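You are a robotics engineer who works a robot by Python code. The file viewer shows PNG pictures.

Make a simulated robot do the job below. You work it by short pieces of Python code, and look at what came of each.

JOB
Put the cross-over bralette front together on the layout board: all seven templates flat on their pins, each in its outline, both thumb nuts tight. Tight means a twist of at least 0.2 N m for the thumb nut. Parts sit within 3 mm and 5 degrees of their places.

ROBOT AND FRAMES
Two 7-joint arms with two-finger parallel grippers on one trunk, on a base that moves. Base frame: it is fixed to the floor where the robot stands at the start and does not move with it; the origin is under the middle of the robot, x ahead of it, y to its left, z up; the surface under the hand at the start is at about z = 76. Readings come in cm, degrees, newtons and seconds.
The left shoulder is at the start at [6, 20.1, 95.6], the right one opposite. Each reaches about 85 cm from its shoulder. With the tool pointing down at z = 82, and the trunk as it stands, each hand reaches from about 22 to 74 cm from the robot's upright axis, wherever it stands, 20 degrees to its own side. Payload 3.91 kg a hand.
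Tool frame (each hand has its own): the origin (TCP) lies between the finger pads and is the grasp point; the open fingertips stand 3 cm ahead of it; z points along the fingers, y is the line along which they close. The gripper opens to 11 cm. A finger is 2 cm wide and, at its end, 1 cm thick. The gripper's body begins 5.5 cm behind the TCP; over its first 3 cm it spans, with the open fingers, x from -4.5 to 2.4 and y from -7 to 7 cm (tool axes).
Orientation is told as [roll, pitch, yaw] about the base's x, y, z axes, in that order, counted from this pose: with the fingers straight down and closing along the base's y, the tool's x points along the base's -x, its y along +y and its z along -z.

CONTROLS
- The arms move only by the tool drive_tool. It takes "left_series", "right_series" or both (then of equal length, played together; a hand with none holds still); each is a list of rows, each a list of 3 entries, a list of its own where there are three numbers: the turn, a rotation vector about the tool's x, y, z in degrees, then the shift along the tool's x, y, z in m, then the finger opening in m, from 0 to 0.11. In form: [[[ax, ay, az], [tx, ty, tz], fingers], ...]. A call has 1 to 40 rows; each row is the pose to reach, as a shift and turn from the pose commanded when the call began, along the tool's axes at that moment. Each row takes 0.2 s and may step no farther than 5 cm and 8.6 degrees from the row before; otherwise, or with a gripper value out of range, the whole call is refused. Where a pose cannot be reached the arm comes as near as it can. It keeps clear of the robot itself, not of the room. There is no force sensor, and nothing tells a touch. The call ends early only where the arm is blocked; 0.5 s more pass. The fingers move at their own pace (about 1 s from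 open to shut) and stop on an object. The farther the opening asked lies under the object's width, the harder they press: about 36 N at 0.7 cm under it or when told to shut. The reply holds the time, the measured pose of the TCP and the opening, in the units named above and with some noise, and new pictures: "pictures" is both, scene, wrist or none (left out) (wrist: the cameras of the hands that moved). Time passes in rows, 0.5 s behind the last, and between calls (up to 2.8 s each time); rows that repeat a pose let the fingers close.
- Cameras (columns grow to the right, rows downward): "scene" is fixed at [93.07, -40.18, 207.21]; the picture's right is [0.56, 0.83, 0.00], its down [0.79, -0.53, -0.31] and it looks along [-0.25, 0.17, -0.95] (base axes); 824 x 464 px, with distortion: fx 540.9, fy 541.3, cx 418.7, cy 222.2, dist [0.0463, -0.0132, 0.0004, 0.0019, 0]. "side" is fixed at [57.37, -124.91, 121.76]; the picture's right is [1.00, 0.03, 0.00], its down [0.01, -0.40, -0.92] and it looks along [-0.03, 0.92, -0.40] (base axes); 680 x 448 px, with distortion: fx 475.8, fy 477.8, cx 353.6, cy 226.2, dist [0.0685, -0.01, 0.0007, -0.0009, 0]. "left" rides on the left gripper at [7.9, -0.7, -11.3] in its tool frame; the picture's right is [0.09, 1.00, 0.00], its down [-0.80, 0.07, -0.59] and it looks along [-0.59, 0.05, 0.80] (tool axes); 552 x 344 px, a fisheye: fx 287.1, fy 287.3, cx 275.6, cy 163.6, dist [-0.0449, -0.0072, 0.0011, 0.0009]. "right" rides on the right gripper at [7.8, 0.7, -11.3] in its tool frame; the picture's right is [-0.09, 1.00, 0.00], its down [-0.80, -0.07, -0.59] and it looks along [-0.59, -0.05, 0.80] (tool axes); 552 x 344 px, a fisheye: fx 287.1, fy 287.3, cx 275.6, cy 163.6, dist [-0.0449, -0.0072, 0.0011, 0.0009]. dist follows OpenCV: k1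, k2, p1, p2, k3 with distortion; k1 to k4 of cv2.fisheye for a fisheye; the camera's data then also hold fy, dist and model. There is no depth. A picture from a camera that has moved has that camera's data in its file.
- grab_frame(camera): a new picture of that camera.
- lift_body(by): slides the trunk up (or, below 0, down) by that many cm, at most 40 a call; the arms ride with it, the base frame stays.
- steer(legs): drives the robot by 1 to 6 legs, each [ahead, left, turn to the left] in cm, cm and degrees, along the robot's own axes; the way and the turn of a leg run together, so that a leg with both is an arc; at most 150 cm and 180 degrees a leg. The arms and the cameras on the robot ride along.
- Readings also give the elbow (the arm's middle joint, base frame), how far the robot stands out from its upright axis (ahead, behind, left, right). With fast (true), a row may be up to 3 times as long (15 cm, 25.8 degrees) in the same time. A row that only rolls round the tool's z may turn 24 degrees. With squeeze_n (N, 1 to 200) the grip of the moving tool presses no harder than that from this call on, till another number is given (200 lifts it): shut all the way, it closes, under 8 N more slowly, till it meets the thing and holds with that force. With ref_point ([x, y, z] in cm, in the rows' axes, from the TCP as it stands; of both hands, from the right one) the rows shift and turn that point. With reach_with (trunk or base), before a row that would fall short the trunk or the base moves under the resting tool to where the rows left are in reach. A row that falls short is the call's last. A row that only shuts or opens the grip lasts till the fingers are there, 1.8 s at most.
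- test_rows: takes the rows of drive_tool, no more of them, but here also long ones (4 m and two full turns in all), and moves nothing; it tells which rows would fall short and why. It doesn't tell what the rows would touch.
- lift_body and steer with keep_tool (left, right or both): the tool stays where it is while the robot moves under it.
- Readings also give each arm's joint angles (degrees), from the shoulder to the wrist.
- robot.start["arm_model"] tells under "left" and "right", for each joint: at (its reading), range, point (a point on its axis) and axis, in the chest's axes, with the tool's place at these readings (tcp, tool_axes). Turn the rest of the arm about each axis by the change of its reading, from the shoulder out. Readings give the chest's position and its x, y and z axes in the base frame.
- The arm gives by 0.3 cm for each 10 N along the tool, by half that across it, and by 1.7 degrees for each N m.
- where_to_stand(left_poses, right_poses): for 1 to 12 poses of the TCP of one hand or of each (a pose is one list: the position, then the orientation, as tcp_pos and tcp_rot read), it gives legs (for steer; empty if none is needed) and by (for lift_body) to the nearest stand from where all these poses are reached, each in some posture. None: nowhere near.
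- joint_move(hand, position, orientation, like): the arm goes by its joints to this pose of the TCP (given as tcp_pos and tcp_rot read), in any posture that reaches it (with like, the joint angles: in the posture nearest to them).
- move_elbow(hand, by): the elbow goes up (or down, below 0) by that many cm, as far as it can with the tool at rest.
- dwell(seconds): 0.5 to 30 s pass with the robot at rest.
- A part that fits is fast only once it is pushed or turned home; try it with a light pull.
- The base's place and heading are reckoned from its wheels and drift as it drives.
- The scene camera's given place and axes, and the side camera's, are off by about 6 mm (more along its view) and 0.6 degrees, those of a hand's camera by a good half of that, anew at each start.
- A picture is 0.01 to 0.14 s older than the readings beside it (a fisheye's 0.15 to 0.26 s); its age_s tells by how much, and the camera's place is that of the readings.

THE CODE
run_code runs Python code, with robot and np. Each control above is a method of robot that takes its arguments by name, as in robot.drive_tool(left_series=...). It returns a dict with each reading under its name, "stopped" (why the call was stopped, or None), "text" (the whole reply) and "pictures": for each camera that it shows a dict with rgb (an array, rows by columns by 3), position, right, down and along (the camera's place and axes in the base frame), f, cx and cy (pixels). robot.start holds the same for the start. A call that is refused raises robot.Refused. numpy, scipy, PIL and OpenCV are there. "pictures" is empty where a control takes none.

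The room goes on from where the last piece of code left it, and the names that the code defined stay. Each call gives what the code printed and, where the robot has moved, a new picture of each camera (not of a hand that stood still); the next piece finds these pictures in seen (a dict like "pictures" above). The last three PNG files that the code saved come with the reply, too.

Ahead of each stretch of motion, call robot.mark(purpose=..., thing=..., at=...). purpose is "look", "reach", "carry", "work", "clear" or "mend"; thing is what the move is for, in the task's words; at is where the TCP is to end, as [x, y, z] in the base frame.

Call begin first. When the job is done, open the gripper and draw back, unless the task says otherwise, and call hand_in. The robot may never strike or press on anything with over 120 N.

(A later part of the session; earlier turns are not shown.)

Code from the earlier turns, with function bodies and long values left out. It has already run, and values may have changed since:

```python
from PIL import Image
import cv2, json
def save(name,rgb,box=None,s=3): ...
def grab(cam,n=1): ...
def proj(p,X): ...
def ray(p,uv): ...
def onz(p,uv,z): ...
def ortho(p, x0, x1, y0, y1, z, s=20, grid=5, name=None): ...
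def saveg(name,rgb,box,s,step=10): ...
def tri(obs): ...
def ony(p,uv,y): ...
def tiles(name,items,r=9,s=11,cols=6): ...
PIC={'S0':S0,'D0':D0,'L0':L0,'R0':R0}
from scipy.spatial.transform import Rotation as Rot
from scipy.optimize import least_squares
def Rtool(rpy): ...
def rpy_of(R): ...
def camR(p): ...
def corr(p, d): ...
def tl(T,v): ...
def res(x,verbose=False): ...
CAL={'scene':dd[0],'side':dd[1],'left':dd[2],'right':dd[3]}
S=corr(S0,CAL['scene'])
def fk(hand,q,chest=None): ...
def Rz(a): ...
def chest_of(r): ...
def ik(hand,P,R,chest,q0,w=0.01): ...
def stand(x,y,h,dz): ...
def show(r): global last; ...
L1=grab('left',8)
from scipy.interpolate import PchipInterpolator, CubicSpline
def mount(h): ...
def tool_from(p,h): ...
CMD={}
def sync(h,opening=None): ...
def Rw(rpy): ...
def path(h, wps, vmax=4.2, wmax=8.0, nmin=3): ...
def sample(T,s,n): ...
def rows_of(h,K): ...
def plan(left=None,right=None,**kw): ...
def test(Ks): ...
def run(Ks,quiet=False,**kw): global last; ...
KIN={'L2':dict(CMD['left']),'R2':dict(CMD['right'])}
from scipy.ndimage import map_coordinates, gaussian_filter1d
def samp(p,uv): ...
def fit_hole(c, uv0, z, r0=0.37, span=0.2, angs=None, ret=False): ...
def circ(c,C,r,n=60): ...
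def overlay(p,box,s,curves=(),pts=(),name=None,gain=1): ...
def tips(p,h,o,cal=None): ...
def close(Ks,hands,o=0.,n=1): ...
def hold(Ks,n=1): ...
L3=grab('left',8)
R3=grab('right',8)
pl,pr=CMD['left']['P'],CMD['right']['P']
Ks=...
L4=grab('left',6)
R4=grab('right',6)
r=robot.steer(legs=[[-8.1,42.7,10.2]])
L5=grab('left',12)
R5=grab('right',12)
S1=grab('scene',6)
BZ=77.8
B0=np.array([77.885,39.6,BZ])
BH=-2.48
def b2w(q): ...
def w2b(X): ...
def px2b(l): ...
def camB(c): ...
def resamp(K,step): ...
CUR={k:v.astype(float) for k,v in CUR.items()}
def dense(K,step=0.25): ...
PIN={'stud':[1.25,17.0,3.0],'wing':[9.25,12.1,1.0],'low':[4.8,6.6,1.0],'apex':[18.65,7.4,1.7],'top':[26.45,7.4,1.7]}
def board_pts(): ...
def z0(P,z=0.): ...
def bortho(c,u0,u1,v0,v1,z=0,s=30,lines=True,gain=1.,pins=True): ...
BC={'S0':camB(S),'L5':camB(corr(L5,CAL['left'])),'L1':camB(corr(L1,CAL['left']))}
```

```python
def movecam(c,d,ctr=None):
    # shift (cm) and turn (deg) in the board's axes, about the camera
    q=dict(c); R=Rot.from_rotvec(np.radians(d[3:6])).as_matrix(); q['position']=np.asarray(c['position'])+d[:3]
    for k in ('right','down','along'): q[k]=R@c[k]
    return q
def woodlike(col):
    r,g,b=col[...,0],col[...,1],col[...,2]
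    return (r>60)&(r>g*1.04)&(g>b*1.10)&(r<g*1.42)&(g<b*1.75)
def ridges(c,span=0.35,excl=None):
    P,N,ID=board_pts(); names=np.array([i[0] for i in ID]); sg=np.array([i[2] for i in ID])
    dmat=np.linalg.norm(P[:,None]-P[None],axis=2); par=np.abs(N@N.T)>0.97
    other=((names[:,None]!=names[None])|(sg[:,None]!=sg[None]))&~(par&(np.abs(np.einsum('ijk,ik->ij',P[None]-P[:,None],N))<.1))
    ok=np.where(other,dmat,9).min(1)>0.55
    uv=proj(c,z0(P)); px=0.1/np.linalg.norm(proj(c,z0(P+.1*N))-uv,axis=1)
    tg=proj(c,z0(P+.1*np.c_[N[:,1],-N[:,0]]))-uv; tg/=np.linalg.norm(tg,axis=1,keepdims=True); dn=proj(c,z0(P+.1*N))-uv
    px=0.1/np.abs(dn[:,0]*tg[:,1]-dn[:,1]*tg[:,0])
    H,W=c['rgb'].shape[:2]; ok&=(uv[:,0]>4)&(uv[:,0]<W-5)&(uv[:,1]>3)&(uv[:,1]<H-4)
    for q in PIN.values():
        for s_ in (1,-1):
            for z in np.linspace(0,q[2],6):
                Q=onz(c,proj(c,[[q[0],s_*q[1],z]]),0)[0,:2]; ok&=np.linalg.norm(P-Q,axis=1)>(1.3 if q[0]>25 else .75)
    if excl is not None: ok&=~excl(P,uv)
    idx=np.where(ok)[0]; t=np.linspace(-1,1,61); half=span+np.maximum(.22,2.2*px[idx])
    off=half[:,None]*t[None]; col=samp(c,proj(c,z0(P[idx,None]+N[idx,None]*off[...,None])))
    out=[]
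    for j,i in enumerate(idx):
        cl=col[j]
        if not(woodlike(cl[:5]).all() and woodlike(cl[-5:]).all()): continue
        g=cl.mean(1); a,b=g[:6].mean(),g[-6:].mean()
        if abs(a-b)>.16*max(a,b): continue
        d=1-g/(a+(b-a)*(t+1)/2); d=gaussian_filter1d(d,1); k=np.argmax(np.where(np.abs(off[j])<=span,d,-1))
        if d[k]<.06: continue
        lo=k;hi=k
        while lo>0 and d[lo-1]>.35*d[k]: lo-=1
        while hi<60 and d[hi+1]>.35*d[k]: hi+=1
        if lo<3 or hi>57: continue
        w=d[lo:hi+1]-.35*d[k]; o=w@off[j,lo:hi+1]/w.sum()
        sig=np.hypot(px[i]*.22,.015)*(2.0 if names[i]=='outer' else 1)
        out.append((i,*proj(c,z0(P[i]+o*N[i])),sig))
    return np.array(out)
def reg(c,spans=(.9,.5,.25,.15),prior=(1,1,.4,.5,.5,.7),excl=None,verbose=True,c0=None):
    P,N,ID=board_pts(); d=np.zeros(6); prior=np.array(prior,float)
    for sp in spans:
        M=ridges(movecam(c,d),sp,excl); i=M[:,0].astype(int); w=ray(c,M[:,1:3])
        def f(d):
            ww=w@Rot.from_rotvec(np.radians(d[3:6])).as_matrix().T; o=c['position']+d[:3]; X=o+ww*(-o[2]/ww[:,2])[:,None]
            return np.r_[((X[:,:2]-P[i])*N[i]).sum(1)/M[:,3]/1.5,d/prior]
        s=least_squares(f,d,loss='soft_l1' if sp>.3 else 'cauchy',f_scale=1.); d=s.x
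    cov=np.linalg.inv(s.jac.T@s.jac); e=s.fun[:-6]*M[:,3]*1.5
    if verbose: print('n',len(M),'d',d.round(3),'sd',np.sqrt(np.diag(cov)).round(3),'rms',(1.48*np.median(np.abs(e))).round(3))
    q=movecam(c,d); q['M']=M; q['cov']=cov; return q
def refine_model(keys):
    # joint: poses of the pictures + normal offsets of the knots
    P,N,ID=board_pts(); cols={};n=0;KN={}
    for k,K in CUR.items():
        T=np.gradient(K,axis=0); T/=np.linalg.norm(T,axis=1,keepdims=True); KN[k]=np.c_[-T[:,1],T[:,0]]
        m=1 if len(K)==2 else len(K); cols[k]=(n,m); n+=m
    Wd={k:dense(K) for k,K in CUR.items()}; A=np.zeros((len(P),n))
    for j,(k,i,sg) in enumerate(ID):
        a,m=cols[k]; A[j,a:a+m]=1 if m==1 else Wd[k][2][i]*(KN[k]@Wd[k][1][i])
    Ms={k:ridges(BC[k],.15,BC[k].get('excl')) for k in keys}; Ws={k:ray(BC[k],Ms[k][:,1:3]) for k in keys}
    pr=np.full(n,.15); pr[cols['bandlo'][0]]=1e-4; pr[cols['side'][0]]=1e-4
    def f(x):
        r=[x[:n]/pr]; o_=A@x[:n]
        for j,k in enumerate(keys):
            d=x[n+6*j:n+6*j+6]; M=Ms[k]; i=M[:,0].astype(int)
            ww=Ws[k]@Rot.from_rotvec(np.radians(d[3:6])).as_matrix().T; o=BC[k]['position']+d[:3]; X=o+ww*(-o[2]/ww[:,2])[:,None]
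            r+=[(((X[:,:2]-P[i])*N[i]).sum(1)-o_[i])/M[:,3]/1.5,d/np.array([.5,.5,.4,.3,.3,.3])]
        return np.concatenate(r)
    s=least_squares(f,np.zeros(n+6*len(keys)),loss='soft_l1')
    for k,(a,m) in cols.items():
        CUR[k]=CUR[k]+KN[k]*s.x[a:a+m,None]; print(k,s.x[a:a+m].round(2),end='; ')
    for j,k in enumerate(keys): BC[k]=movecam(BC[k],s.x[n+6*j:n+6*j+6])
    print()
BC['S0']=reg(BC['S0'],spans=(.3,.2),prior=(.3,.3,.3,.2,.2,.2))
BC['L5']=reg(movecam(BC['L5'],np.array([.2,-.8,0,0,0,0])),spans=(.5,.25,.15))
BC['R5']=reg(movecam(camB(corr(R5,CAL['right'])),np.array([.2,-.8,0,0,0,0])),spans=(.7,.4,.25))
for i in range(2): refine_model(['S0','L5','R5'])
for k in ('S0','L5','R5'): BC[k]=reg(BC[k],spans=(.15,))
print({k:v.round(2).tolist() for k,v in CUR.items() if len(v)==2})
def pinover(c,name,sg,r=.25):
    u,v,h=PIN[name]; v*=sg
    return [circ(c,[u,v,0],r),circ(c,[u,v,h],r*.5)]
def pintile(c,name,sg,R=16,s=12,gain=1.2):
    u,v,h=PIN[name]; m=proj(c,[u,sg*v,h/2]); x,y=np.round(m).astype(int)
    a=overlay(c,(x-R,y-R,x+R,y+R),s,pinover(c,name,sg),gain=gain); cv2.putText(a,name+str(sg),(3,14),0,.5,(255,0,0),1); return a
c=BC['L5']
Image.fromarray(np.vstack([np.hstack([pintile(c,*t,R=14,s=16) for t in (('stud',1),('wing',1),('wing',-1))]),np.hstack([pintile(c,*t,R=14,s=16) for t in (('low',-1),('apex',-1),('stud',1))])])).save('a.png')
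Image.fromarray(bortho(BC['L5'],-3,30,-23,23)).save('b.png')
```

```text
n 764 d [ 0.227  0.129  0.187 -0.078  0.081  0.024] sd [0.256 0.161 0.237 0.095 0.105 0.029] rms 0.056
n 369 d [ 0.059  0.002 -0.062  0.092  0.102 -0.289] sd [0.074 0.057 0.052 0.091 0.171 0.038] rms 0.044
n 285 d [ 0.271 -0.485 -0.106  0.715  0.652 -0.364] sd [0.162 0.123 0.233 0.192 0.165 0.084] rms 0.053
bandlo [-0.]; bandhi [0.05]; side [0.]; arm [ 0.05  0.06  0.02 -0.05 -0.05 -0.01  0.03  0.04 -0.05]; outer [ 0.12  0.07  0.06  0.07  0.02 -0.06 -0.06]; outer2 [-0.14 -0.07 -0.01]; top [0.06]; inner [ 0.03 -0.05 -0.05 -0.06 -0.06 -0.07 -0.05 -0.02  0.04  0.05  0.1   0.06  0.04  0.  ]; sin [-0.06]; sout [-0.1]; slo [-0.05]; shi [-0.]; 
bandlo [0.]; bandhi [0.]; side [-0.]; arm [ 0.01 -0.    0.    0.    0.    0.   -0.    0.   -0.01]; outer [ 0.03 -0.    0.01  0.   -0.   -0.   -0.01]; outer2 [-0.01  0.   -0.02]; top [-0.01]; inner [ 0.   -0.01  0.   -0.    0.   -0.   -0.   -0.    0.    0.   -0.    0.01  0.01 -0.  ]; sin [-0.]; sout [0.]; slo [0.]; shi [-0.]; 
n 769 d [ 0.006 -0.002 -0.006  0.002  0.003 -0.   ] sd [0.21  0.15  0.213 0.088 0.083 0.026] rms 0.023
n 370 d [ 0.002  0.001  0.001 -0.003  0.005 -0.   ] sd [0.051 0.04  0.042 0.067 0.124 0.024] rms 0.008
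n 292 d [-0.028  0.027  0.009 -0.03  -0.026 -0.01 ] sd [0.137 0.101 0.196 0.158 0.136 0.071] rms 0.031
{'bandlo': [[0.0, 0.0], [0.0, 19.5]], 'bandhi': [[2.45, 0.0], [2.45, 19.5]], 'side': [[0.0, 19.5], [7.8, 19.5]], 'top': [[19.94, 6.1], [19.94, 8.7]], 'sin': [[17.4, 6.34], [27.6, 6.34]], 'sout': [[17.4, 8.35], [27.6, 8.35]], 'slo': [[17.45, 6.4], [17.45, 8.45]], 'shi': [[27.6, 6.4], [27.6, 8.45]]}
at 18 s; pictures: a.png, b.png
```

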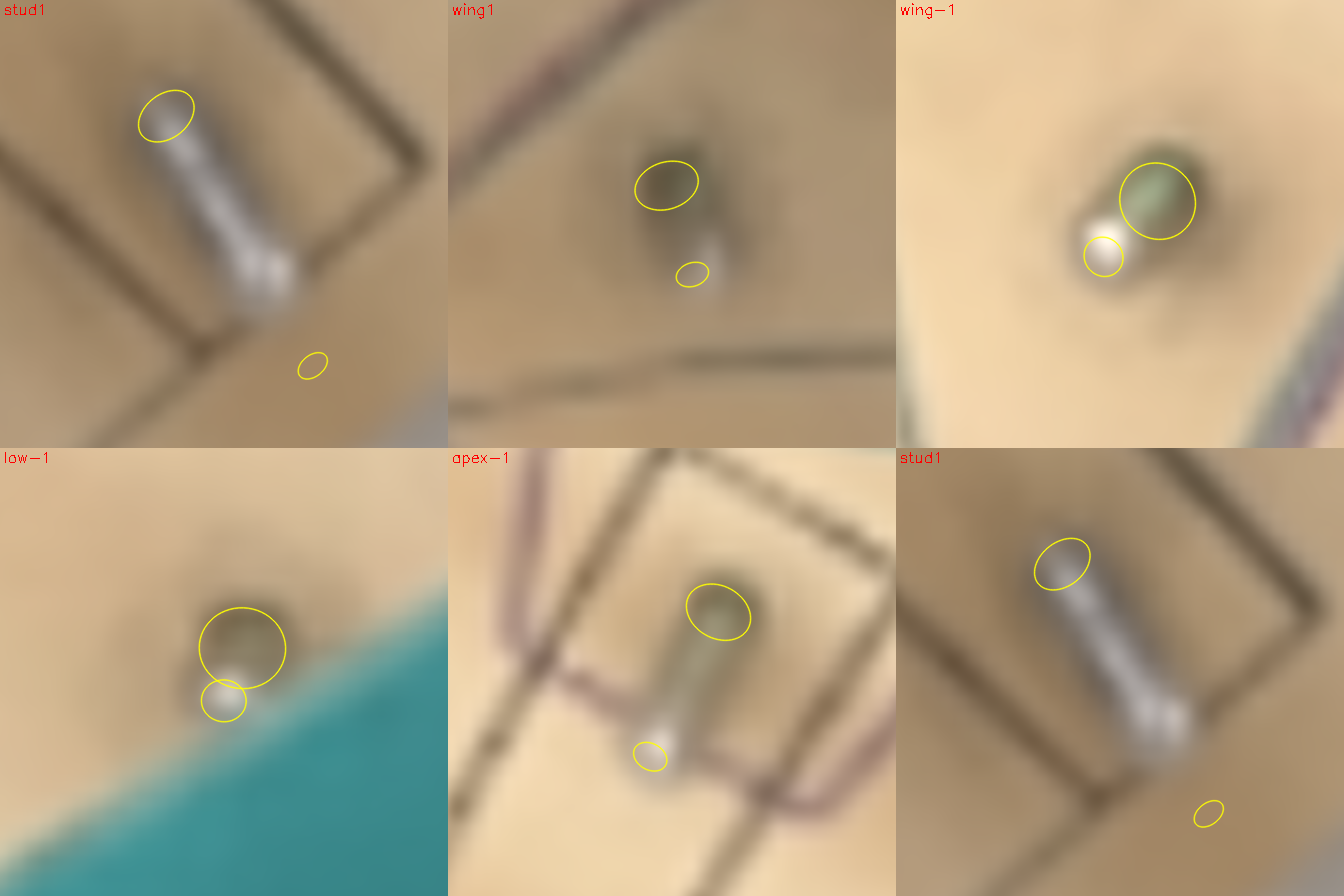

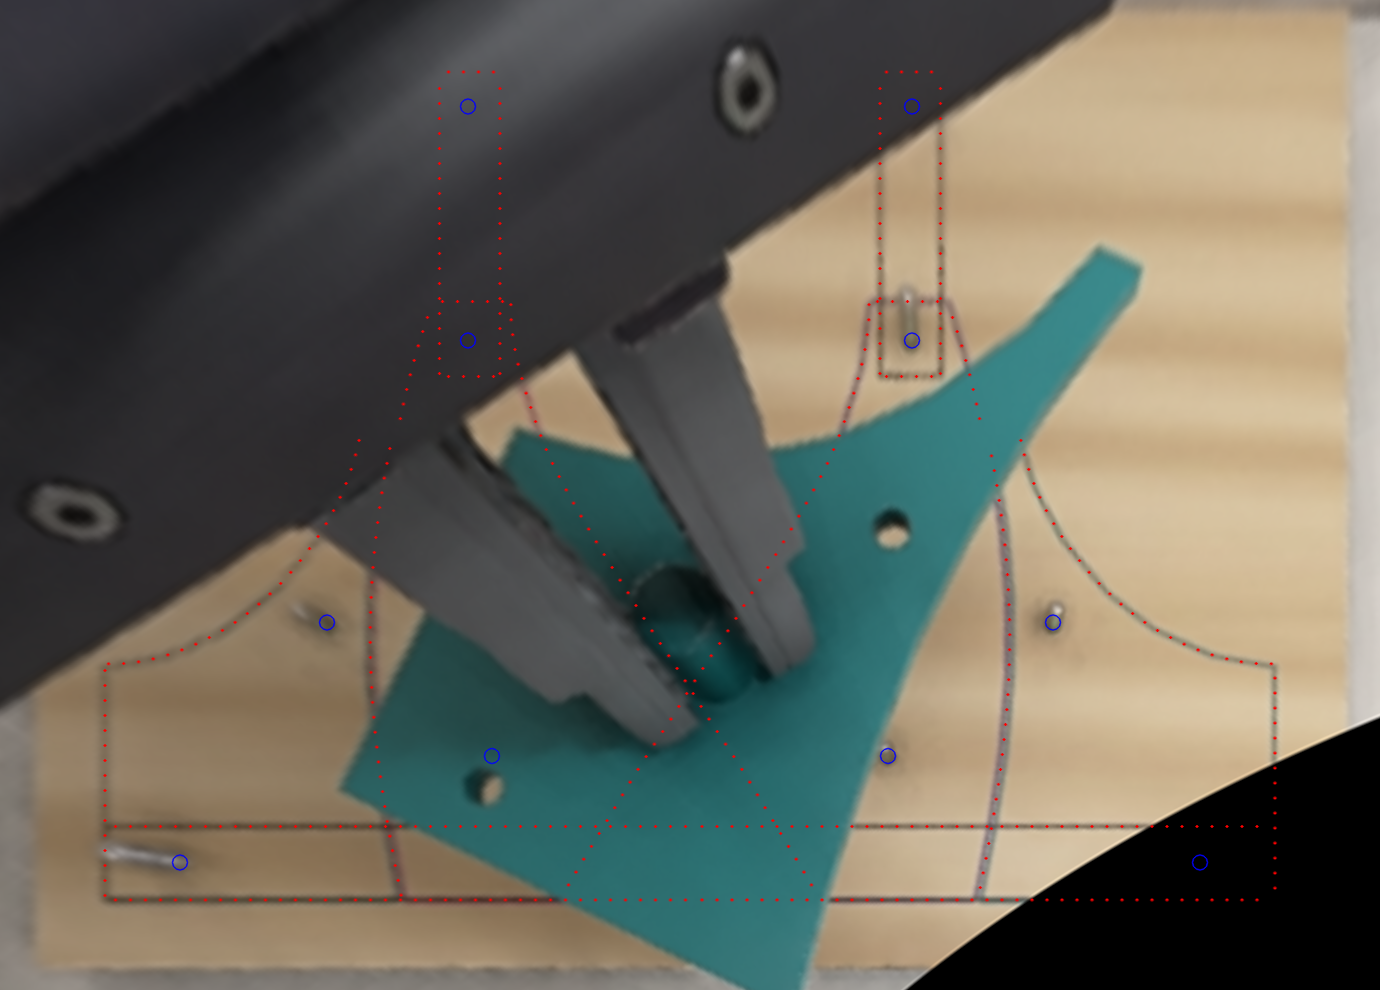

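```python
PIN['stud'][2]=2.3; PIN['wing'][2]=1.1; PIN['low'][2]=1.1; PIN['apex'][2]=1.8
# part model: outline (board frame, left-hand part), holes
def outline(kind):
    if kind=='wing':
        o=dense(CUR['outer'],.25); inner=o[0]+o[1]*0.08*np.sign(o[1][:,1:2])
        segs=[dense(np.array([[0,inner[0,1]],[0,19.5]])),dense(CUR['side']),dense(CUR['arm']),(inner,o[1])]; ctr=np.array([5,14.])
    else:
        o=dense(CUR['outer'],.25); outer=o[0]-o[1]*0.08*np.sign(o[1][:,1:2])
        segs=[dense(np.array([[0,CUR['inner'][-1,1]+.3],[0,outer[0,1]]])),(outer,o[1]),dense(CUR['outer2']),dense(CUR['top']),dense(CUR['inner'])]; ctr=np.array([10,7.])
    P=[];N=[];I=[]
    for j,s in enumerate(segs):
        p,n=s[0][1:-1],s[1][1:-1]; m=len(p)//2; n=n*np.sign(n[m]@(p[m]-ctr)); P.append(p);N.append(n);I+=[j]*len(p)
    return np.vstack(P),np.vstack(N),np.array(I)
def align2(a,b,A,B):
    # rigid 2D map taking the pair a,b to the pair A,B (midpoints and direction); returns angle (deg), shift, length ratio
    a,b,A,B=[np.asarray(x,float)[:2] for x in (a,b,A,B)]
    th=np.arctan2(*(B-A)[::-1])-np.arctan2(*(b-a)[::-1]); th=(th+np.pi)%(2*np.pi)-np.pi; R=Rz(np.degrees(th))[:2,:2]
    return np.degrees(th),(A+B)/2-R@(a+b)/2,np.linalg.norm(B-A)/np.linalg.norm(b-a)
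def partcam(c,ztop,uvs,pins):
    # camera in the part's own (board) frame, part top at z=0
    h=onz(c,uvs,ztop); th,t,ratio=align2(h[0],h[1],*pins); q=dict(c)
    q['position']=Rz(th)@(c['position']-[0,0,ztop])+[*t,0]
    for k in ('right','down','along'): q[k]=Rz(th)@c[k]
    return q,ratio
def pin(n,sg): return np.array([PIN[n][0],sg*PIN[n][1]])
def colormask(kind):
    def f(col):
        r,g,b=col[...,0],col[...,1],col[...,2]; s=r+g+b+1
        return {'teal':(g+b-2*r)/s,'purple':(r+b-2*g)/s,'pink':(r+b-2*g)/s}[kind]
    return f
def edges(c,P,N,chroma,span=.3,th=.5,z=0.):
    # silhouette of a plate (top z, bottom z-th); rows: index, u, v, z
    face=((c['position'][:2]-P)*N).sum(1)>0; zz=np.where(face,z-th,z); t=np.linspace(-1,1,61)*(span+.12)
    X=np.concatenate([P[:,None]+N[:,None]*t[None,:,None],np.repeat(zz[:,None,None],61,1)],-1); uv=proj(c,X); col=samp(c,uv); out=[]
    for i in range(len(P)):
        if uv[i,:,1].min()<1 or uv[i,:,1].max()>195: continue
        ch=chroma(col[i]); g=col[i].mean(1)
        if ch[:8].mean()<.12 or ch[-8:].mean()>.06 or g[-8:].mean()<105: continue
        bg=col[i,-6:].mean(0); dist=np.linalg.norm(col[i]-bg,axis=1); dg=np.maximum(-np.gradient(gaussian_filter1d(dist,1)),0); k=np.argmax(dg)
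        if k<6 or k>54: continue
        w=np.maximum(dg[k-6:k+7]-.4*dg[k],0); o=w@t[k-6:k+7]/w.sum()
        out.append((i,*proj(c,[*(P[i]+o*N[i]),zz[i]]),zz[i]))
    return np.array(out)
def fitpart(c,kind,sg,col,th=.5):
    P,N,I=outline(kind); P=P*[1,sg];N=N*[1,sg]; x=np.zeros(8)
    for sp in (.3,.2,.2):
        M=edges(movecam(c,x[:6]),P,N,colormask(col),sp,th); i=M[:,0].astype(int); w=ray(c,M[:,1:3])
        def f(x):
            ww=w@Rot.from_rotvec(np.radians(x[3:6])).as_matrix().T; o=c['position']+x[:3]; z=M[:,3]*(1+x[7]/th); X=o+ww*((z-o[2])/ww[:,2])[:,None]
            return np.r_[(((X[:,:2]-P[i])*N[i]).sum(1)-x[6])/.03,x/np.array([.5,.5,.3,.25,.25,1,.05,.08])]
        s=least_squares(f,x,loss='soft_l1'); x=s.x
    e=s.fun[:-8]*.03; print('n',len(M),'x',x.round(3),'rms',e.std().round(3),'by seg',[round(e[I[i]==j].mean(),3) for j in np.unique(I[i])])
    return movecam(c,x[:6])
HUV={'wB':[(354.8,138.1),(201.42,126.0)],'pur':[(192.52,136.92),(406.72,123.4)]}
for k in ('L3','L4'):
    c=dict(corr(L3,CAL['left'])); c['rgb']=PIC[k]['rgb']; c['f32']=PIC[k]['f32']
    q,ratio=partcam(c,76.5,HUV['wB'],(pin('stud',1),pin('wing',1))); print(ratio,q['position'].round(2))
    q=fitpart(q,'wing',1,'teal'); print(k,onz(q,HUV['wB'],0).round(3)); qw=q
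for k in ('R3','R4'):
    c=dict(corr(R3,CAL['right'])); c['rgb']=PIC[k]['rgb']; c['f32']=PIC[k]['f32']
    q,ratio=partcam(c,76.5,HUV['pur'],(pin('low',-1),pin('apex',-1))); print(ratio,q['position'].round(2))
    q=fitpart(q,'cup',-1,'purple'); print(k,onz(q,HUV['pur'],0).round(3))
    if k=='R3': qp=q
Image.fromarray(np.hstack([bortho(qw,-1,21,8,21,s=45),bortho(qp,-1,21,-12,6,s=45)])).save('a.png')
T=[]
for k in ('L5','R5','S0'):
    row=[]
    for n,sg in (('stud',1),('wing',1),('wing',-1),('low',-1),('apex',-1),('stud',-1)):
        u,v=pin(n,sg); row.append(bortho(BC[k],u-1.5,u+1.5001,v-1.5,v+1.5001,s=80,lines=False,gain=1.15)[:240,:240])
    T.append(np.hstack(row))
Image.fromarray(np.vstack(T)).save('b.png')
```

```text
1.0075091225030044 [ 1.77  6.76 14.58]
n 145 x [ 0.028 -0.05  -0.031  0.211  0.188 -0.088  0.02  -0.102] rms 0.016 by seg [np.float64(0.002), np.float64(-0.008), np.float64(0.004), np.float64(-0.001)]
L3 [[ 1.275 16.992  0.   ]
 [ 9.19  12.098  0.   ]]
1.0075091225030044 [ 1.77  6.76 14.58]
n 109 x [-0.003 -0.065  0.044  0.132  0.11  -0.264  0.005  0.015] rms 0.033 by seg [np.float64(0.006), np.float64(-0.007), np.float64(0.002), np.float64(-0.001)]
L4 [[ 1.294 17.001  0.   ]
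 [ 9.236 12.068  0.   ]]
1.0080596486928002 [11.34  1.58 15.14]
n 185 x [ 0.024 -0.644  0.238  2.173  0.295  0.023 -0.092  0.103] rms 0.037 by seg [np.float64(-0.007), np.float64(-0.005), np.float64(0.016), np.float64(0.001), np.float64(-0.0)]
R3 [[ 4.816 -6.657 -0.   ]
 [18.484 -7.387  0.   ]]
1.0080596486928002 [11.34  1.58 15.14]
n 173 x [ 0.    -0.582  0.219  1.984  0.239  0.035 -0.094  0.079] rms 0.063 by seg [np.float64(0.012), np.float64(-0.001), np.float64(0.017), np.float64(0.001), np.float64(0.001)]
R4 [[ 4.808 -6.647  0.   ]
 [18.484 -7.383  0.   ]]
at 18 s; pictures: a.png, b.png
```

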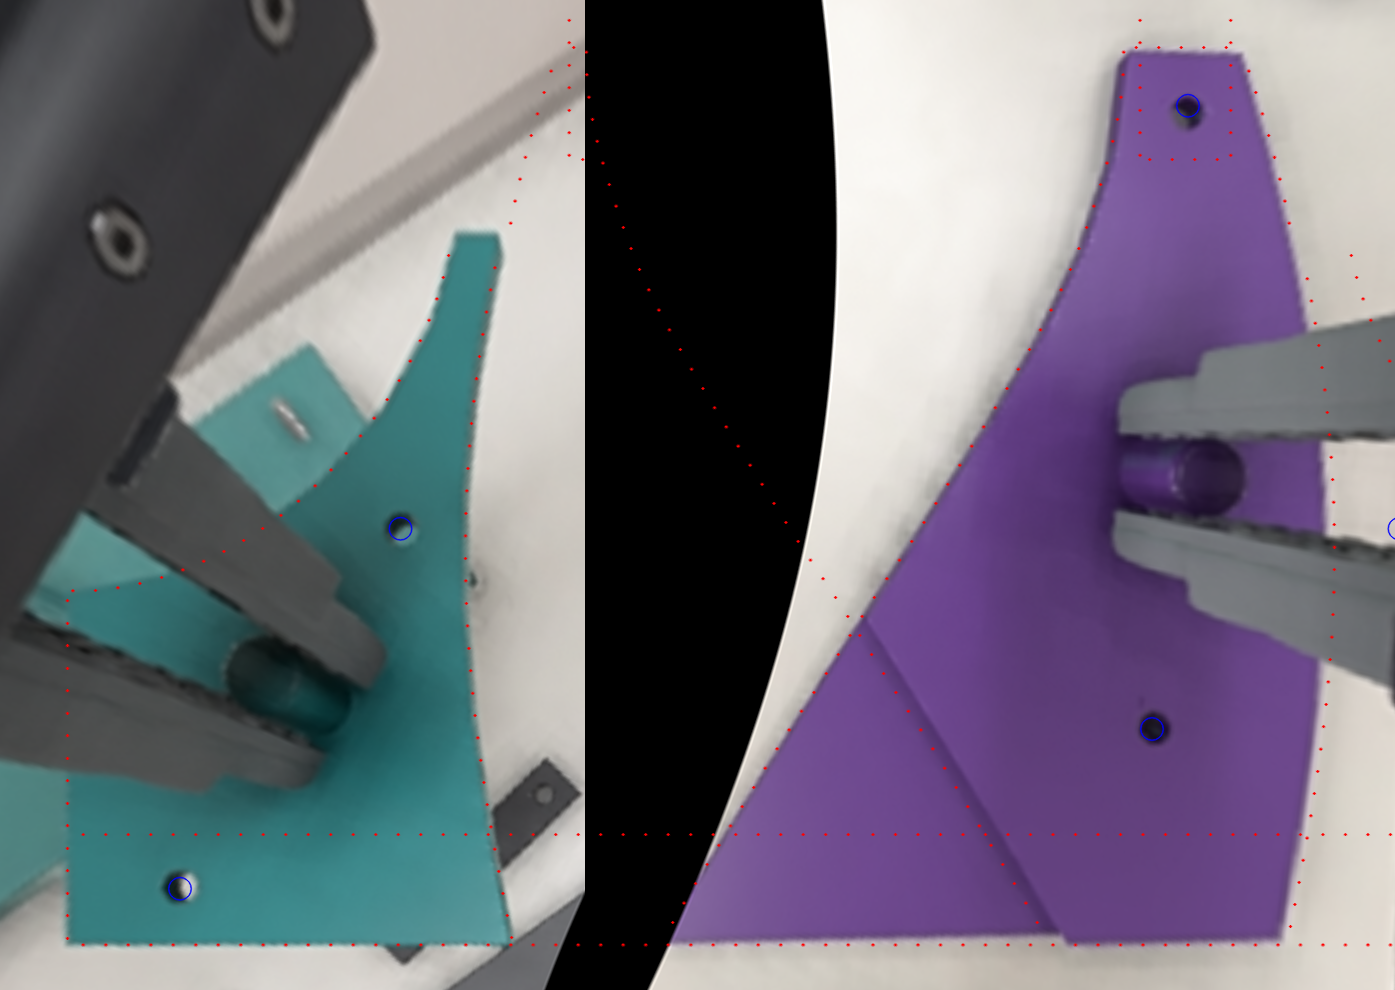

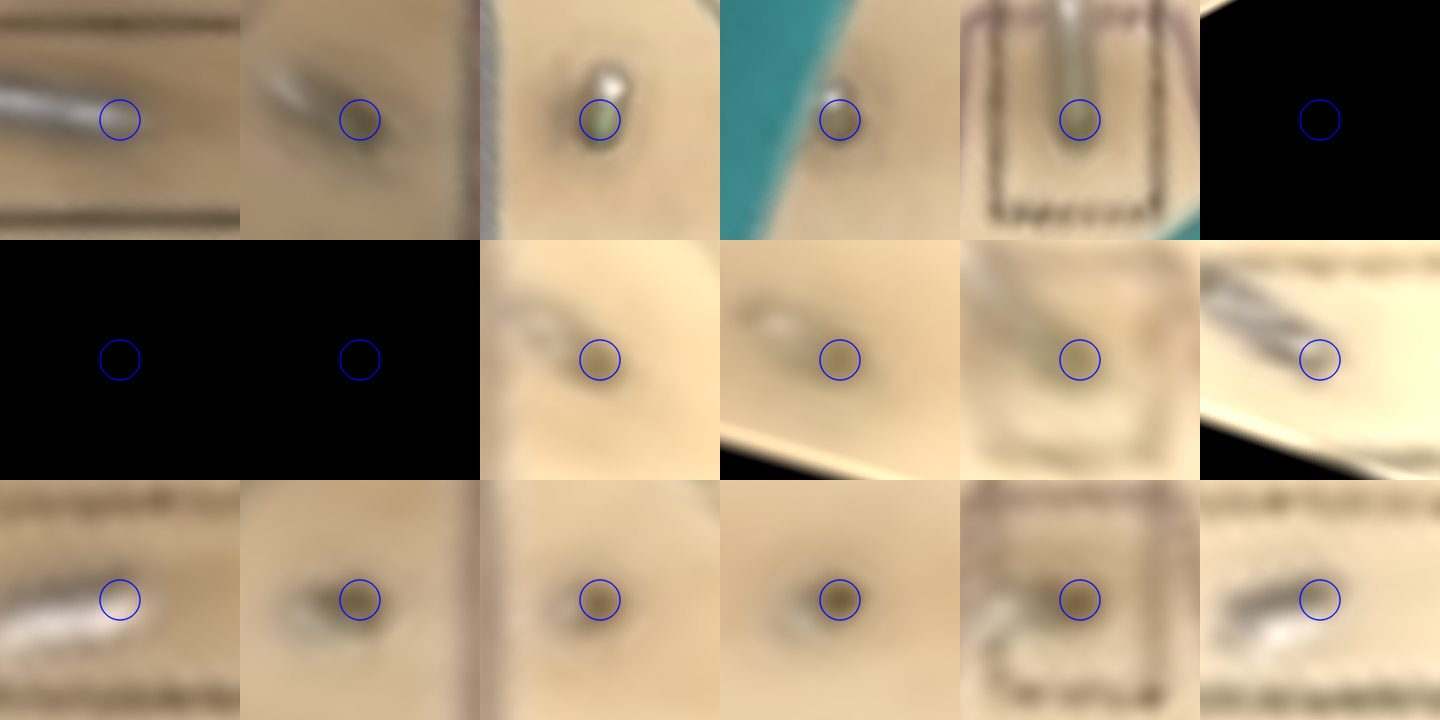

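```python
PIN.update(stud=[1.25,17.0,2.3],wing=[9.2,12.11,1.1],low=[4.77,6.64,1.1],apex=[18.57,7.37,1.8],top=[26.4,7.37,1.8])
for h in CMD: CMD[h]['rpy'][:2]=0
def Tof(c):
    T=np.eye(4); U,_,Vt=np.linalg.svd(camR(c)); T[:3,:3]=U@Vt; T[:3,3]=c['position']; return T
def setT(c,T):
    q=dict(c); q['position']=T[:3,3].copy(); q['right'],q['down'],q['along']=T[:3,:3].T.copy(); return q
def Tmount(h):
    m,Rm=mount(h); d=CAL[h]; T=np.eye(4); T[:3,3]=m+Rm@d[:3]; T[:3,:3]=Rm@Rot.from_rotvec(np.radians(d[3:])).as_matrix(); return T
def Tcmd(h,c=None):
    c=c or CMD[h]; T=np.eye(4); T[:3,:3]=Rw(c['rpy']); T[:3,3]=c['P']; return T
def ap(T,X): return np.asarray(X,float)@T[:3,:3].T+T[:3,3]
OB={}   # per hand: board -> commanded frame
def link(h,cB):
    Tt=Tof(cB)@np.linalg.inv(Tmount(h)); a=rpy_of(Tt[:3,:3]); yaw=(CMD[h]['rpy'][2]-a[2]+180)%360-180
    T=np.eye(4); T[:3,:3]=Rz(yaw); T[:3,3]=CMD[h]['P']-Rz(yaw)@Tt[:3,3]; OB[h]=T
    print(h,'tool in board',Tt[:3,3].round(2),a.round(2),'| board origin',T[:3,3].round(2),'heading',round(yaw,2)); return Tt
def guess(h,p): return setT(p,np.linalg.inv(OB[h])@Tcmd(h)@Tmount(h))
def goal(h,cB,holes_cam,pins,ztop,Tpart=None,tilt=None):
    # holes_cam: the two hole centres (top face) in the camera's frame
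    Tt=link(h,cB); X=ap(Tof(cB),holes_cam); th,t,ratio=align2(X[0],X[1],*pins)
    print('holes',X.round(3).tolist(),'off',(X[:,:2]-np.array(pins)).round(3).tolist(),'ratio',round(ratio,4),'turn',round(th,2))
    if Tpart is not None: print('part normal',np.degrees((Tof(cB)@np.linalg.inv(Tpart))[:2,2]).round(2))
    Pn=Tt[:3,3].copy(); Pn[:2]=Rz(th)[:2,:2]@Pn[:2]+t; Pn[2]+=ztop-X[:,2].mean()
    return ap(OB[h],Pn),CMD[h]['rpy'][2]+th
c=dict(corr(L3,CAL['left'])); q,_=partcam(c,76.5,HUV['wB'],(pin('stud',1),pin('wing',1))); qw=fitpart(q,'wing',1,'teal')
TP=Tof(qw); HC=ap(np.linalg.inv(TP),onz(qw,HUV['wB'],0)); print(HC)
print([fit_hole(setT(L5,TP),uv,0)[0].round(2) for uv in HUV['wB']])
pins=(pin('stud',1),pin('wing',1))
G,yaw=goal('left',BC['L5'],HC,pins,3.8,TP); print(G,yaw)
link('right',BC['R5'])
Ks=plan(left=[((G[0]-.6,G[1]-3.5,G[2]+2.2),yaw-4,0),(G,yaw,0)],vmax=3.2); Ks=hold(Ks); test(Ks)
robot.mark(purpose='carry',thing='left wing template',at=[float(v) for v in G-[0,0,3.3]])
r=run(Ks)
def look(h,key,n=8,**kw):
    p=grab(h,n); PIC[key]=p; KIN[key]=dict(CMD[h]); BC[key]=reg(guess(h,p),**{'spans':(.5,.25,.15),'prior':(.4,.4,.3,.25,.25,.5),**kw}); return BC[key]
c=look('left','L6')
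print([fit_hole(setT(c,TP),uv,0)[0].round(2) for uv in HUV['wB']])
G,yaw=goal('left',c,HC,pins,3.8,TP); print(G-CMD['left']['P'],yaw-CMD['left']['rpy'][2])
def boardover(c,name,box=(0,0,552,220),s=2.6,extra=(),gain=1.2):
    cur=[]
    for n in PIN:
        for sg in (1,-1): cur+=[(x,(0,0,255)) for x in pinover(c,n,sg)]
    a=overlay(c,box,s,cur+list(extra),gain=gain)
    if 'M' in c:
        for m in c['M'][::2]: cv2.circle(a,(int((m[1]-box[0]+.5)*s),int((m[2]-box[1]+.5)*s)),1,(255,0,0),-1)
    Image.fromarray(a).save(name)
boardover(c,'a.png')
```

```text
n 145 x [ 0.067 -0.063 -0.032  0.218  0.186  0.019  0.02  -0.102] rms 0.016 by seg [np.float64(0.002), np.float64(-0.008), np.float64(0.004), np.float64(-0.001)]
[[ 4.86748    -1.56609009 17.07802376]
 [-4.39549065 -2.22641409 16.46626031]]
[array([354.83, 138.13]), array([201.41, 125.85])]
left tool in board [ 3.24 -4.27 14.17] [-0.12  0.07 31.98] | board origin [77.69 40.35 77.86] heading -2.21
holes [[0.817, 0.194, 10.689], [5.739, -7.704, 10.805]] off [[-0.433, -16.806], [-3.461, -19.814]] ratio 1.003 turn 26.47
part normal [0.08 0.89]
[83.64866427 54.20410198 85.08459282] 56.24553250170072
right tool in board [ -9.38 -48.83  34.34] [ -0.12   0.32 -29.87] | board origin [77.65 40.64 77.8 ] heading -2.13
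test: every row is in reach
rows 11 stopped None t 20.7 chest [22.91, 18.0, 113.55]
left cmd [83.65 54.2  85.08] [ 0.    0.   56.25] | cam [83.62 54.04 85.22] [ 0.06 -0.12 56.18] | read [83.62, 54.1, 85.15] [0.1, 0.0, 56.1] open 1.48 
   q [13.7, 65.3, -9.6, 56.1, -13.0, 53.5, 46.3] elbow [58.39, 49.81, 124.37]
n 167 d [-0.528  0.544 -0.119  0.088 -0.487  0.027] sd [0.094 0.097 0.074 0.272 0.3   0.051] rms 0.019
[array([354.96, 138.14]), array([201.55, 125.85])]
left tool in board [ 4.98 14.64  7.14] [-0.37 -0.33 58.48] | board origin [78.1  39.77 77.94] heading -2.23
holes [[0.85, 17.567, 3.646], [8.777, 12.695, 3.802]] off [[-0.4, 0.567], [-0.423, 0.585]] ratio 1.003 turn -0.02
part normal [-0.74  0.62]
[ 0.38863759 -0.59153581  0.07632049] -0.021716896263839658
at 21 s; pictures: scene, left, side, a.png
```

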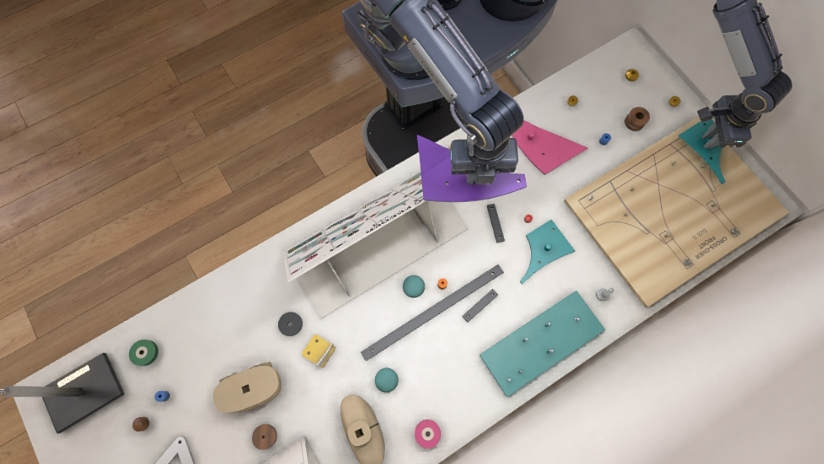

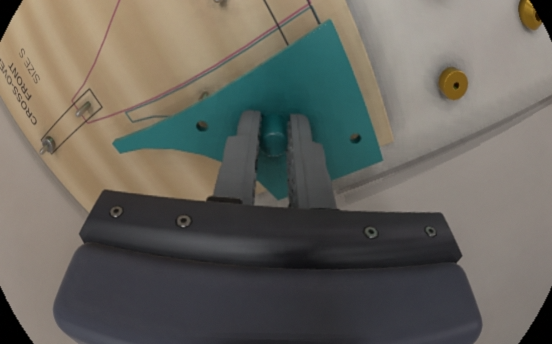

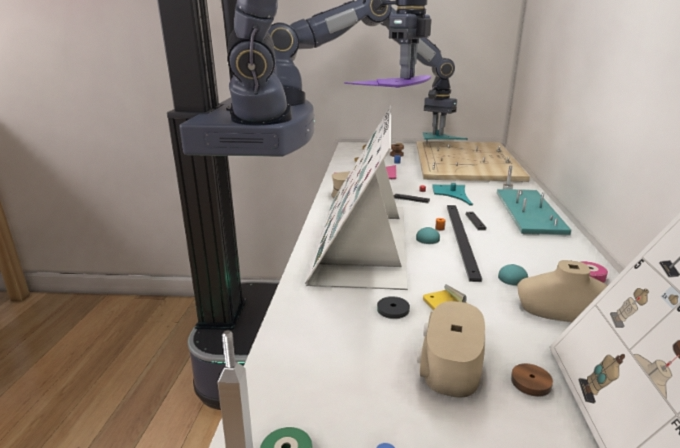

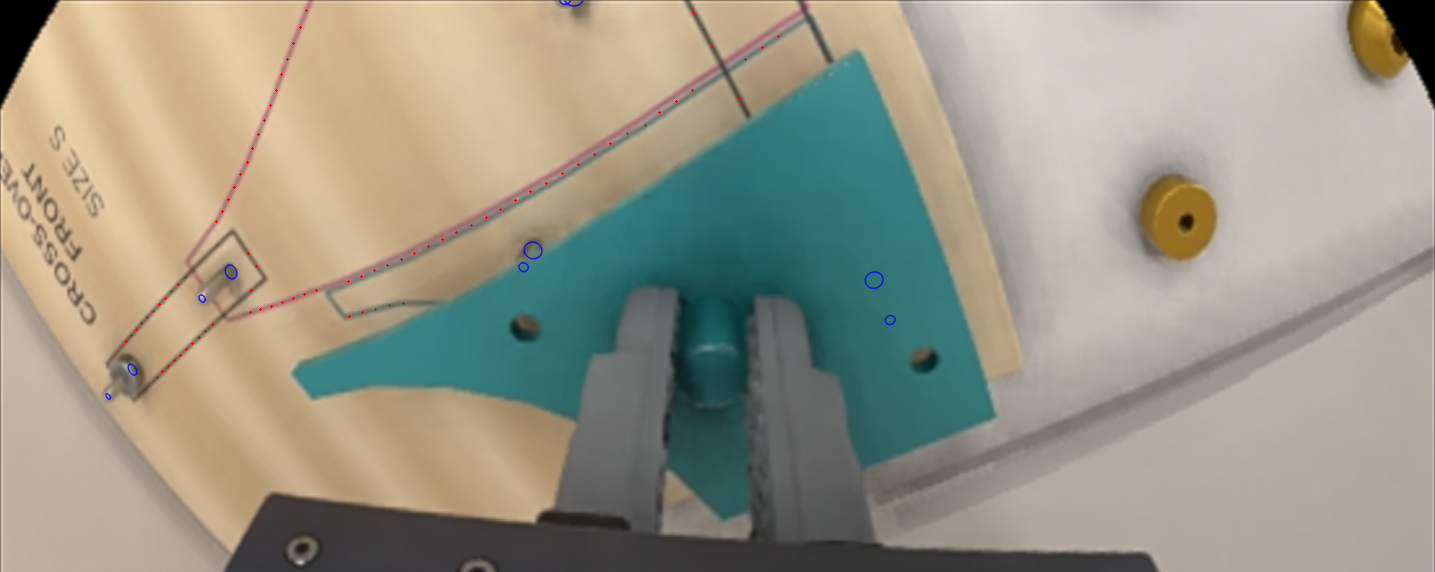

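```python
print({k:last[k] for k in ('right_tcp_pos','right_tcp_rot','robot x, y, heading','chest position','chest axes')})
R6=grab('right',8); S2=grab('scene',6); PIC['R6']=R6; print(R6['position'],R5['position'],L5['position'])
c6=reg(setT(R6,Tof(BC['R5'])),spans=(.7,.4,.25,.15))
def flow(a,b,pts,win=15):
    g=lambda p:cv2.cvtColor(p['rgb'],cv2.COLOR_RGB2GRAY)
    q,stt,e=cv2.calcOpticalFlowPyrLK(g(a),g(b),np.float32(pts).reshape(-1,1,2),None,winSize=(win,win),maxLevel=2)
    return (q.reshape(-1,2)-np.array(pts)).round(2).tolist()
print('right cam flow',flow(R5,R6,[(381,16),(402,58),(443,116),(337,38),(40,179),(103,209),(490,45)]))
print('scene flow',flow(S1,S2,[(446,184),(518,181),(421,137),(512,52),(398,105),(375,130),(470,157)]))
Image.fromarray(bortho(BC['L6'],-4,30,0,24,s=36,gain=1.3)).save('a.png')
```

```text
{'right_tcp_pos': [66.56, -7.78, 111.91], 'right_tcp_rot': [-0.1, 0.2, -32.0], 'robot x, y, heading': [22.57, 17.66, -0.3], 'chest position': [22.91, 18.0, 113.55], 'chest axes': [[1.0, -0.0034, -0.0024], [0.0034, 1.0, -0.0002], [0.0024, 0.0002, 1.0]]}
[ 60.12  -3.33 123.36] [ 60.2   -3.02 123.44] [ 74.31  31.48 103.35]
n 192 d [6.584 0.175 4.416 0.002 8.761 0.118] sd [0.396 0.224 0.372 0.304 0.426 0.151] rms 0.121
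right cam flow [[-4.44, 3.48], [-4.67, 3.47], [-4.0, 3.1], [-4.83, 3.97], [-1.35, 1.58], [-1.77, 1.82], [-3.16, 2.82]]
scene flow [[0.16, 0.26], [-0.09, -0.06], [0.08, 0.1], [-0.02, 0.1], [0.23, 0.12], [1.13, -0.89], [-0.25, 0.17]]
at 21 s; pictures: a.png
```

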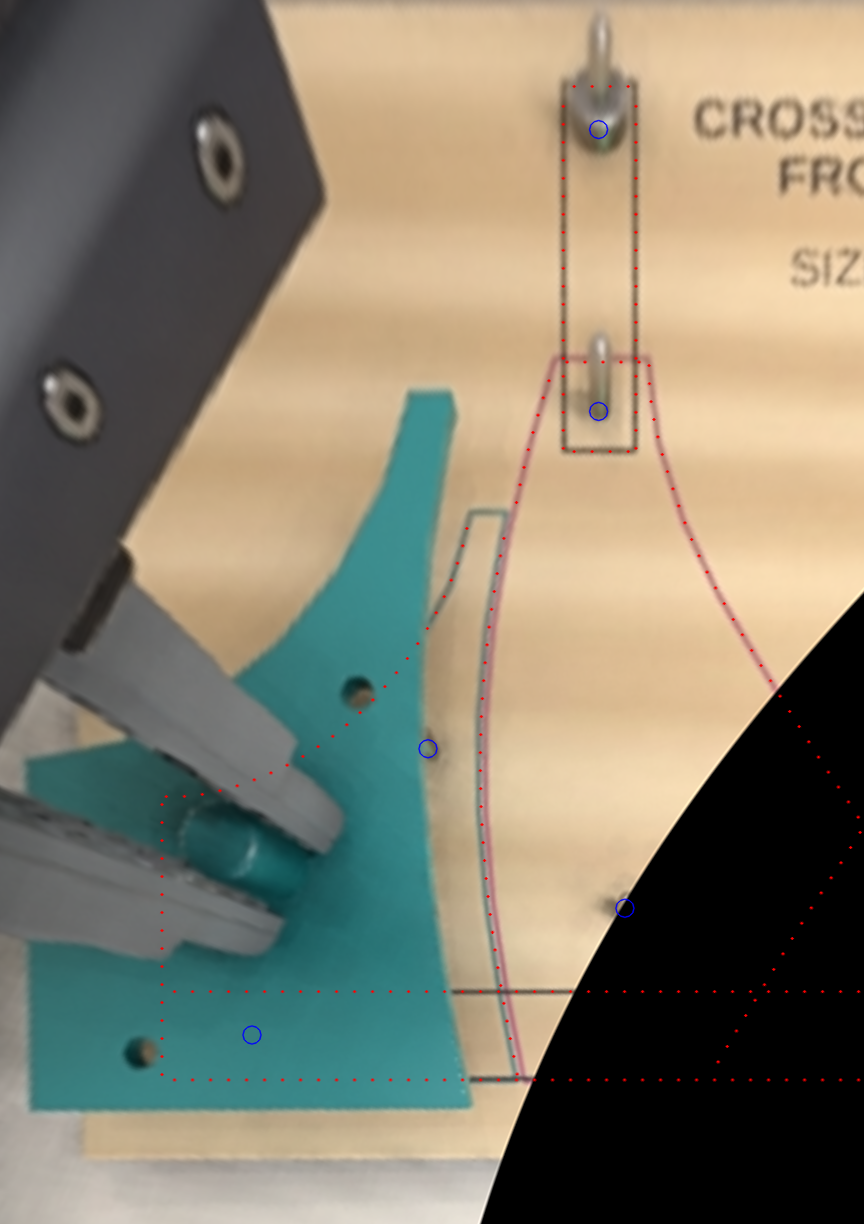

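```python
L6b=grab('left',12); print('flow',flow(PIC['L6'],L6b,[(88,104),(50,143),(454,84),(283,30),(305,8),(391,143)]),L6b['position'],PIC['L6']['position'],L6b['age_s'])
CUR['tip']=np.array([[15.75,9.9],[15.75,10.95]])
CUR['front']=np.array([[-2.2,0],[-2.2,21.6]]); CUR['edge']=np.array([[-2,21.7],[29,21.7]])
GAP=0.09
def ridges(c,span=0.35,excl=None):
    P,N,ID=board_pts(); names=np.array([i[0] for i in ID]); sg=np.array([i[2] for i in ID])
    dmat=np.linalg.norm(P[:,None]-P[None],axis=2); par=np.abs(N@N.T)>0.97
    other=((names[:,None]!=names[None])|(sg[:,None]!=sg[None]))&~(par&(np.abs(np.einsum('ijk,ik->ij',P[None]-P[:,None],N))<.15))
    ok=np.where(other,dmat,9).min(1)>0.36
    uv=proj(c,z0(P)); tg=proj(c,z0(P+.1*np.c_[N[:,1],-N[:,0]]))-uv; tg/=np.linalg.norm(tg,axis=1,keepdims=True); dn=proj(c,z0(P+.1*N))-uv
    px=0.1/np.abs(dn[:,0]*tg[:,1]-dn[:,1]*tg[:,0])
    H,W=c['rgb'].shape[:2]; ok&=(uv[:,0]>4)&(uv[:,0]<W-5)&(uv[:,1]>3)&(uv[:,1]<H-4)
    for q in PIN.values():
        for s_ in (1,-1):
            for z in np.linspace(0,q[2],6):
                Q=onz(c,proj(c,[[q[0],s_*q[1],z]]),0)[0,:2]; ok&=np.linalg.norm(P-Q,axis=1)>(1.15 if q[0]>25 and z<.8 else .55)
    if excl is not None: ok&=~excl(P,uv)
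    idx=np.where(ok)[0]; t=np.linspace(-1,1,61); half=span+np.maximum(.2,2.2*px[idx])+np.where(names[idx]=='outer',GAP,0)
    off=half[:,None]*t[None]; col=samp(c,proj(c,z0(P[idx,None]+N[idx,None]*off[...,None])))
    out=[]
    for j,i in enumerate(idx):
        cl=col[j]; o_=off[j]; sig=np.hypot(px[i]*.22,.015)
        if names[i] in('front','edge'):
            n_out=N[i]*np.sign(N[i]@(P[i]-[10,0]))
            if (c['position'][:2]-P[i])@n_out>-1: continue
            if n_out@N[i]<0: cl=cl[::-1]; o_=o_[::-1]
            e=cl[-5:].mean(0)
            if not woodlike(cl[:5]).all() or e.min()<80 or e.max()-e.min()>.13*e.max(): continue
            f=(cl[:,0]-cl[:,2])/cl.sum(1); a,b=f[:5].mean(),f[-5:].mean()
            g=cl[:,2] if e[2]-cl[:5,2].mean()>25 else -f
            dg=np.maximum(np.gradient(gaussian_filter1d(g,1)),0); k=np.argmax(dg)
            if k<7 or k>53: continue
            w=np.maximum(dg[k-7:k+8]-.4*dg[k],0); o=w@o_[k-7:k+8]/w.sum(); sig*=3
        else:
            if not(woodlike(cl[:5]).all() and woodlike(cl[-5:]).all()): continue
            g=cl.mean(1); a,b=g[:6].mean(),g[-6:].mean()
            if abs(a-b)>.16*max(a,b): continue
            d=1-g/(a+(b-a)*(t+1)/2)
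            if d.max()<.06 or d.max()>.8: continue
            cand=np.linspace(-span,span,81); s2=max(.05,.7*px[i]); D=o_[None]-cand[:,None]
            K=np.exp(-.5*(D/s2)**2) if names[i]!='outer' else np.exp(-.5*((D-GAP)/s2)**2)+np.exp(-.5*((D+GAP)/s2)**2)
            sc=K@d; k=np.argmax(sc)
            if k<1 or k>79: continue
            o=cand[k]+(cand[1]-cand[0])*.5*(sc[k-1]-sc[k+1])/(sc[k-1]-2*sc[k]+sc[k+1])
            if names[i]=='outer': sig*=1.4
        out.append((i,*proj(c,z0(P[i]+o*N[i])),sig))
    return np.array(out)
PIC['L6']=L6b
BC['L6']=reg(setT(L6b,Tof(BC['L6'])),spans=(.3,.15),prior=(.4,.4,.3,.25,.25,.5))
BC['R6']=reg(guess('right',R6) if False else movecam(setT(R6,Tof(BC['R5'])),np.array([-.4,.7,0,0,0,0])),spans=(.5,.3,.2),prior=(.4,.4,.2,.15,.15,.3))
for i in range(3): refine_model(['S0','L5','R5','L6','R6'])
for k in ('S0','L5','R5','L6','R6'): BC[k]=reg(BC[k],spans=(.15,),prior=(.4,.4,.3,.25,.25,.5))
print({k:v.round(2).tolist() for k,v in CUR.items() if len(v)==2})
for k in ('L5','L6'): G,yaw=goal('left',BC[k],HC,pins,3.8,TP); print(G-CMD['left']['P'],yaw-CMD['left']['rpy'][2])
link('right',BC['R6'])
Image.fromarray(bortho(BC['L6'],-4,30,0,24,s=36,gain=1.3)).save('a.png')
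```

```text
flow [[-0.04, 0.09], [-0.01, 0.03], [0.01, 0.02], [-0.02, -0.03], [0.02, 0.01], [-0.93, 0.35]] [79.83 47.11 96.5 ] [79.83 47.11 96.5 ] 0.223
n 241 d [ 0.012  0.179  0.019 -0.427  0.056 -0.125] sd [0.048 0.074 0.032 0.219 0.142 0.032] rms 0.018
n 375 d [ 0.181  0.292  0.06   0.005 -0.073  0.159] sd [0.086 0.066 0.117 0.093 0.092 0.05 ] rms 0.031
bandlo [0.]; bandhi [-0.]; side [-0.]; arm [-0.05  0.01  0.01  0.01  0.01  0.01  0.    0.02  0.04]; outer [ 0.01  0.    0.01  0.    0.01  0.   -0.01]; outer2 [ 0.   -0.   -0.02]; top [-0.03]; inner [-0.05  0.03 -0.    0.01 -0.    0.01  0.    0.01  0.    0.   -0.   -0.   -0.    0.02]; sin [0.01]; sout [-0.01]; slo [-0.02]; shi [0.07]; tip [-0.02]; front [0.03]; edge [0.21]; 
bandlo [-0.]; bandhi [-0.]; side [-0.]; arm [-0.  0.  0.  0.  0.  0.  0.  0.  0.]; outer [-0. -0. -0.  0.  0.  0.  0.]; outer2 [-0.    0.   -0.02]; top [-0.]; inner [-0.03  0.01  0.    0.    0.    0.    0.    0.    0.    0.    0.    0.   -0.    0.01]; sin [-0.]; sout [-0.]; slo [-0.]; shi [0.03]; tip [-0.01]; front [0.01]; edge [0.03]; 
bandlo [0.]; bandhi [-0.]; side [-0.]; arm [0. 0. 0. 0. 0. 0. 0. 0. 0.]; outer [-0. -0. -0. -0.  0.  0.  0.]; outer2 [-0.  0. -0.]; top [-0.]; inner [ 0.04  0.    0.    0.    0.    0.    0.    0.    0.    0.    0.    0.   -0.    0.01]; sin [-0.]; sout [-0.]; slo [-0.]; shi [0.]; tip [-0.]; front [0.]; edge [0.]; 
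n 1122 d [-0.004  0.003  0.001 -0.001 -0.001 -0.001] sd [0.168 0.114 0.169 0.068 0.066 0.024] rms 0.031
n 521 d [ 0.002  0.007  0.006 -0.013  0.008 -0.003] sd [0.04  0.031 0.031 0.053 0.095 0.02 ] rms 0.017
n 313 d [-0.005  0.006 -0.001 -0.005 -0.006 -0.001] sd [0.107 0.083 0.155 0.122 0.111 0.059] rms 0.03
n 243 d [-0.002 -0.004 -0.002  0.013 -0.007 -0.001] sd [0.045 0.056 0.031 0.163 0.133 0.03 ] rms 0.013
n 370 d [ 0.001  0.001 -0.001  0.001  0.001  0.   ] sd [0.091 0.073 0.138 0.113 0.096 0.05 ] rms 0.031
{'bandlo': [[0.0, 0.0], [0.0, 19.5]], 'bandhi': [[2.45, 0.0], [2.45, 19.5]], 'side': [[0.0, 19.5], [7.8, 19.5]], 'top': [[19.98, 6.1], [19.98, 8.7]], 'sin': [[17.4, 6.34], [27.6, 6.34]], 'sout': [[17.4, 8.34], [27.6, 8.34]], 'slo': [[17.48, 6.4], [17.48, 8.45]], 'shi': [[27.5, 6.4], [27.5, 8.45]], 'tip': [[15.78, 9.9], [15.78, 10.95]], 'front': [[-2.24, 0.0], [-2.24, 21.6]], 'edge': [[-2.0, 21.94], [29.0, 21.94]]}
left tool in board [ 3.23 -4.27 14.18] [-0.16  0.04 31.98] | board origin [78.95 56.77 70.9 ] heading 24.27
holes [[0.808, 0.197, 10.699], [5.73, -7.7, 10.821]] off [[-0.442, -16.803], [-3.47, -19.81]] ratio 1.003 turn 26.47
part normal [0.03 0.91]
[-5.54199233 17.62065468 -6.96031402] 26.474546583070214
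left tool in board [ 5.05 14.65  7.26] [ 0.07 -0.17 58.38] | board origin [78.06 39.75 77.82] heading -2.14
holes [[0.891, 17.59, 3.804], [8.812, 12.704, 3.889]] off [[-0.359, 0.59], [-0.388, 0.594]] ratio 1.0029 turn 0.07
part normal [-0.29  0.53]
[ 0.35144331 -0.60555654 -0.04650237] 0.07135639084573597
right tool in board [ -9.66 -47.79  34.51] [ -0.14   0.15 -29.75] | board origin [77.98 39.56 77.64] heading -2.24
at 21 s; pictures: a.png
```

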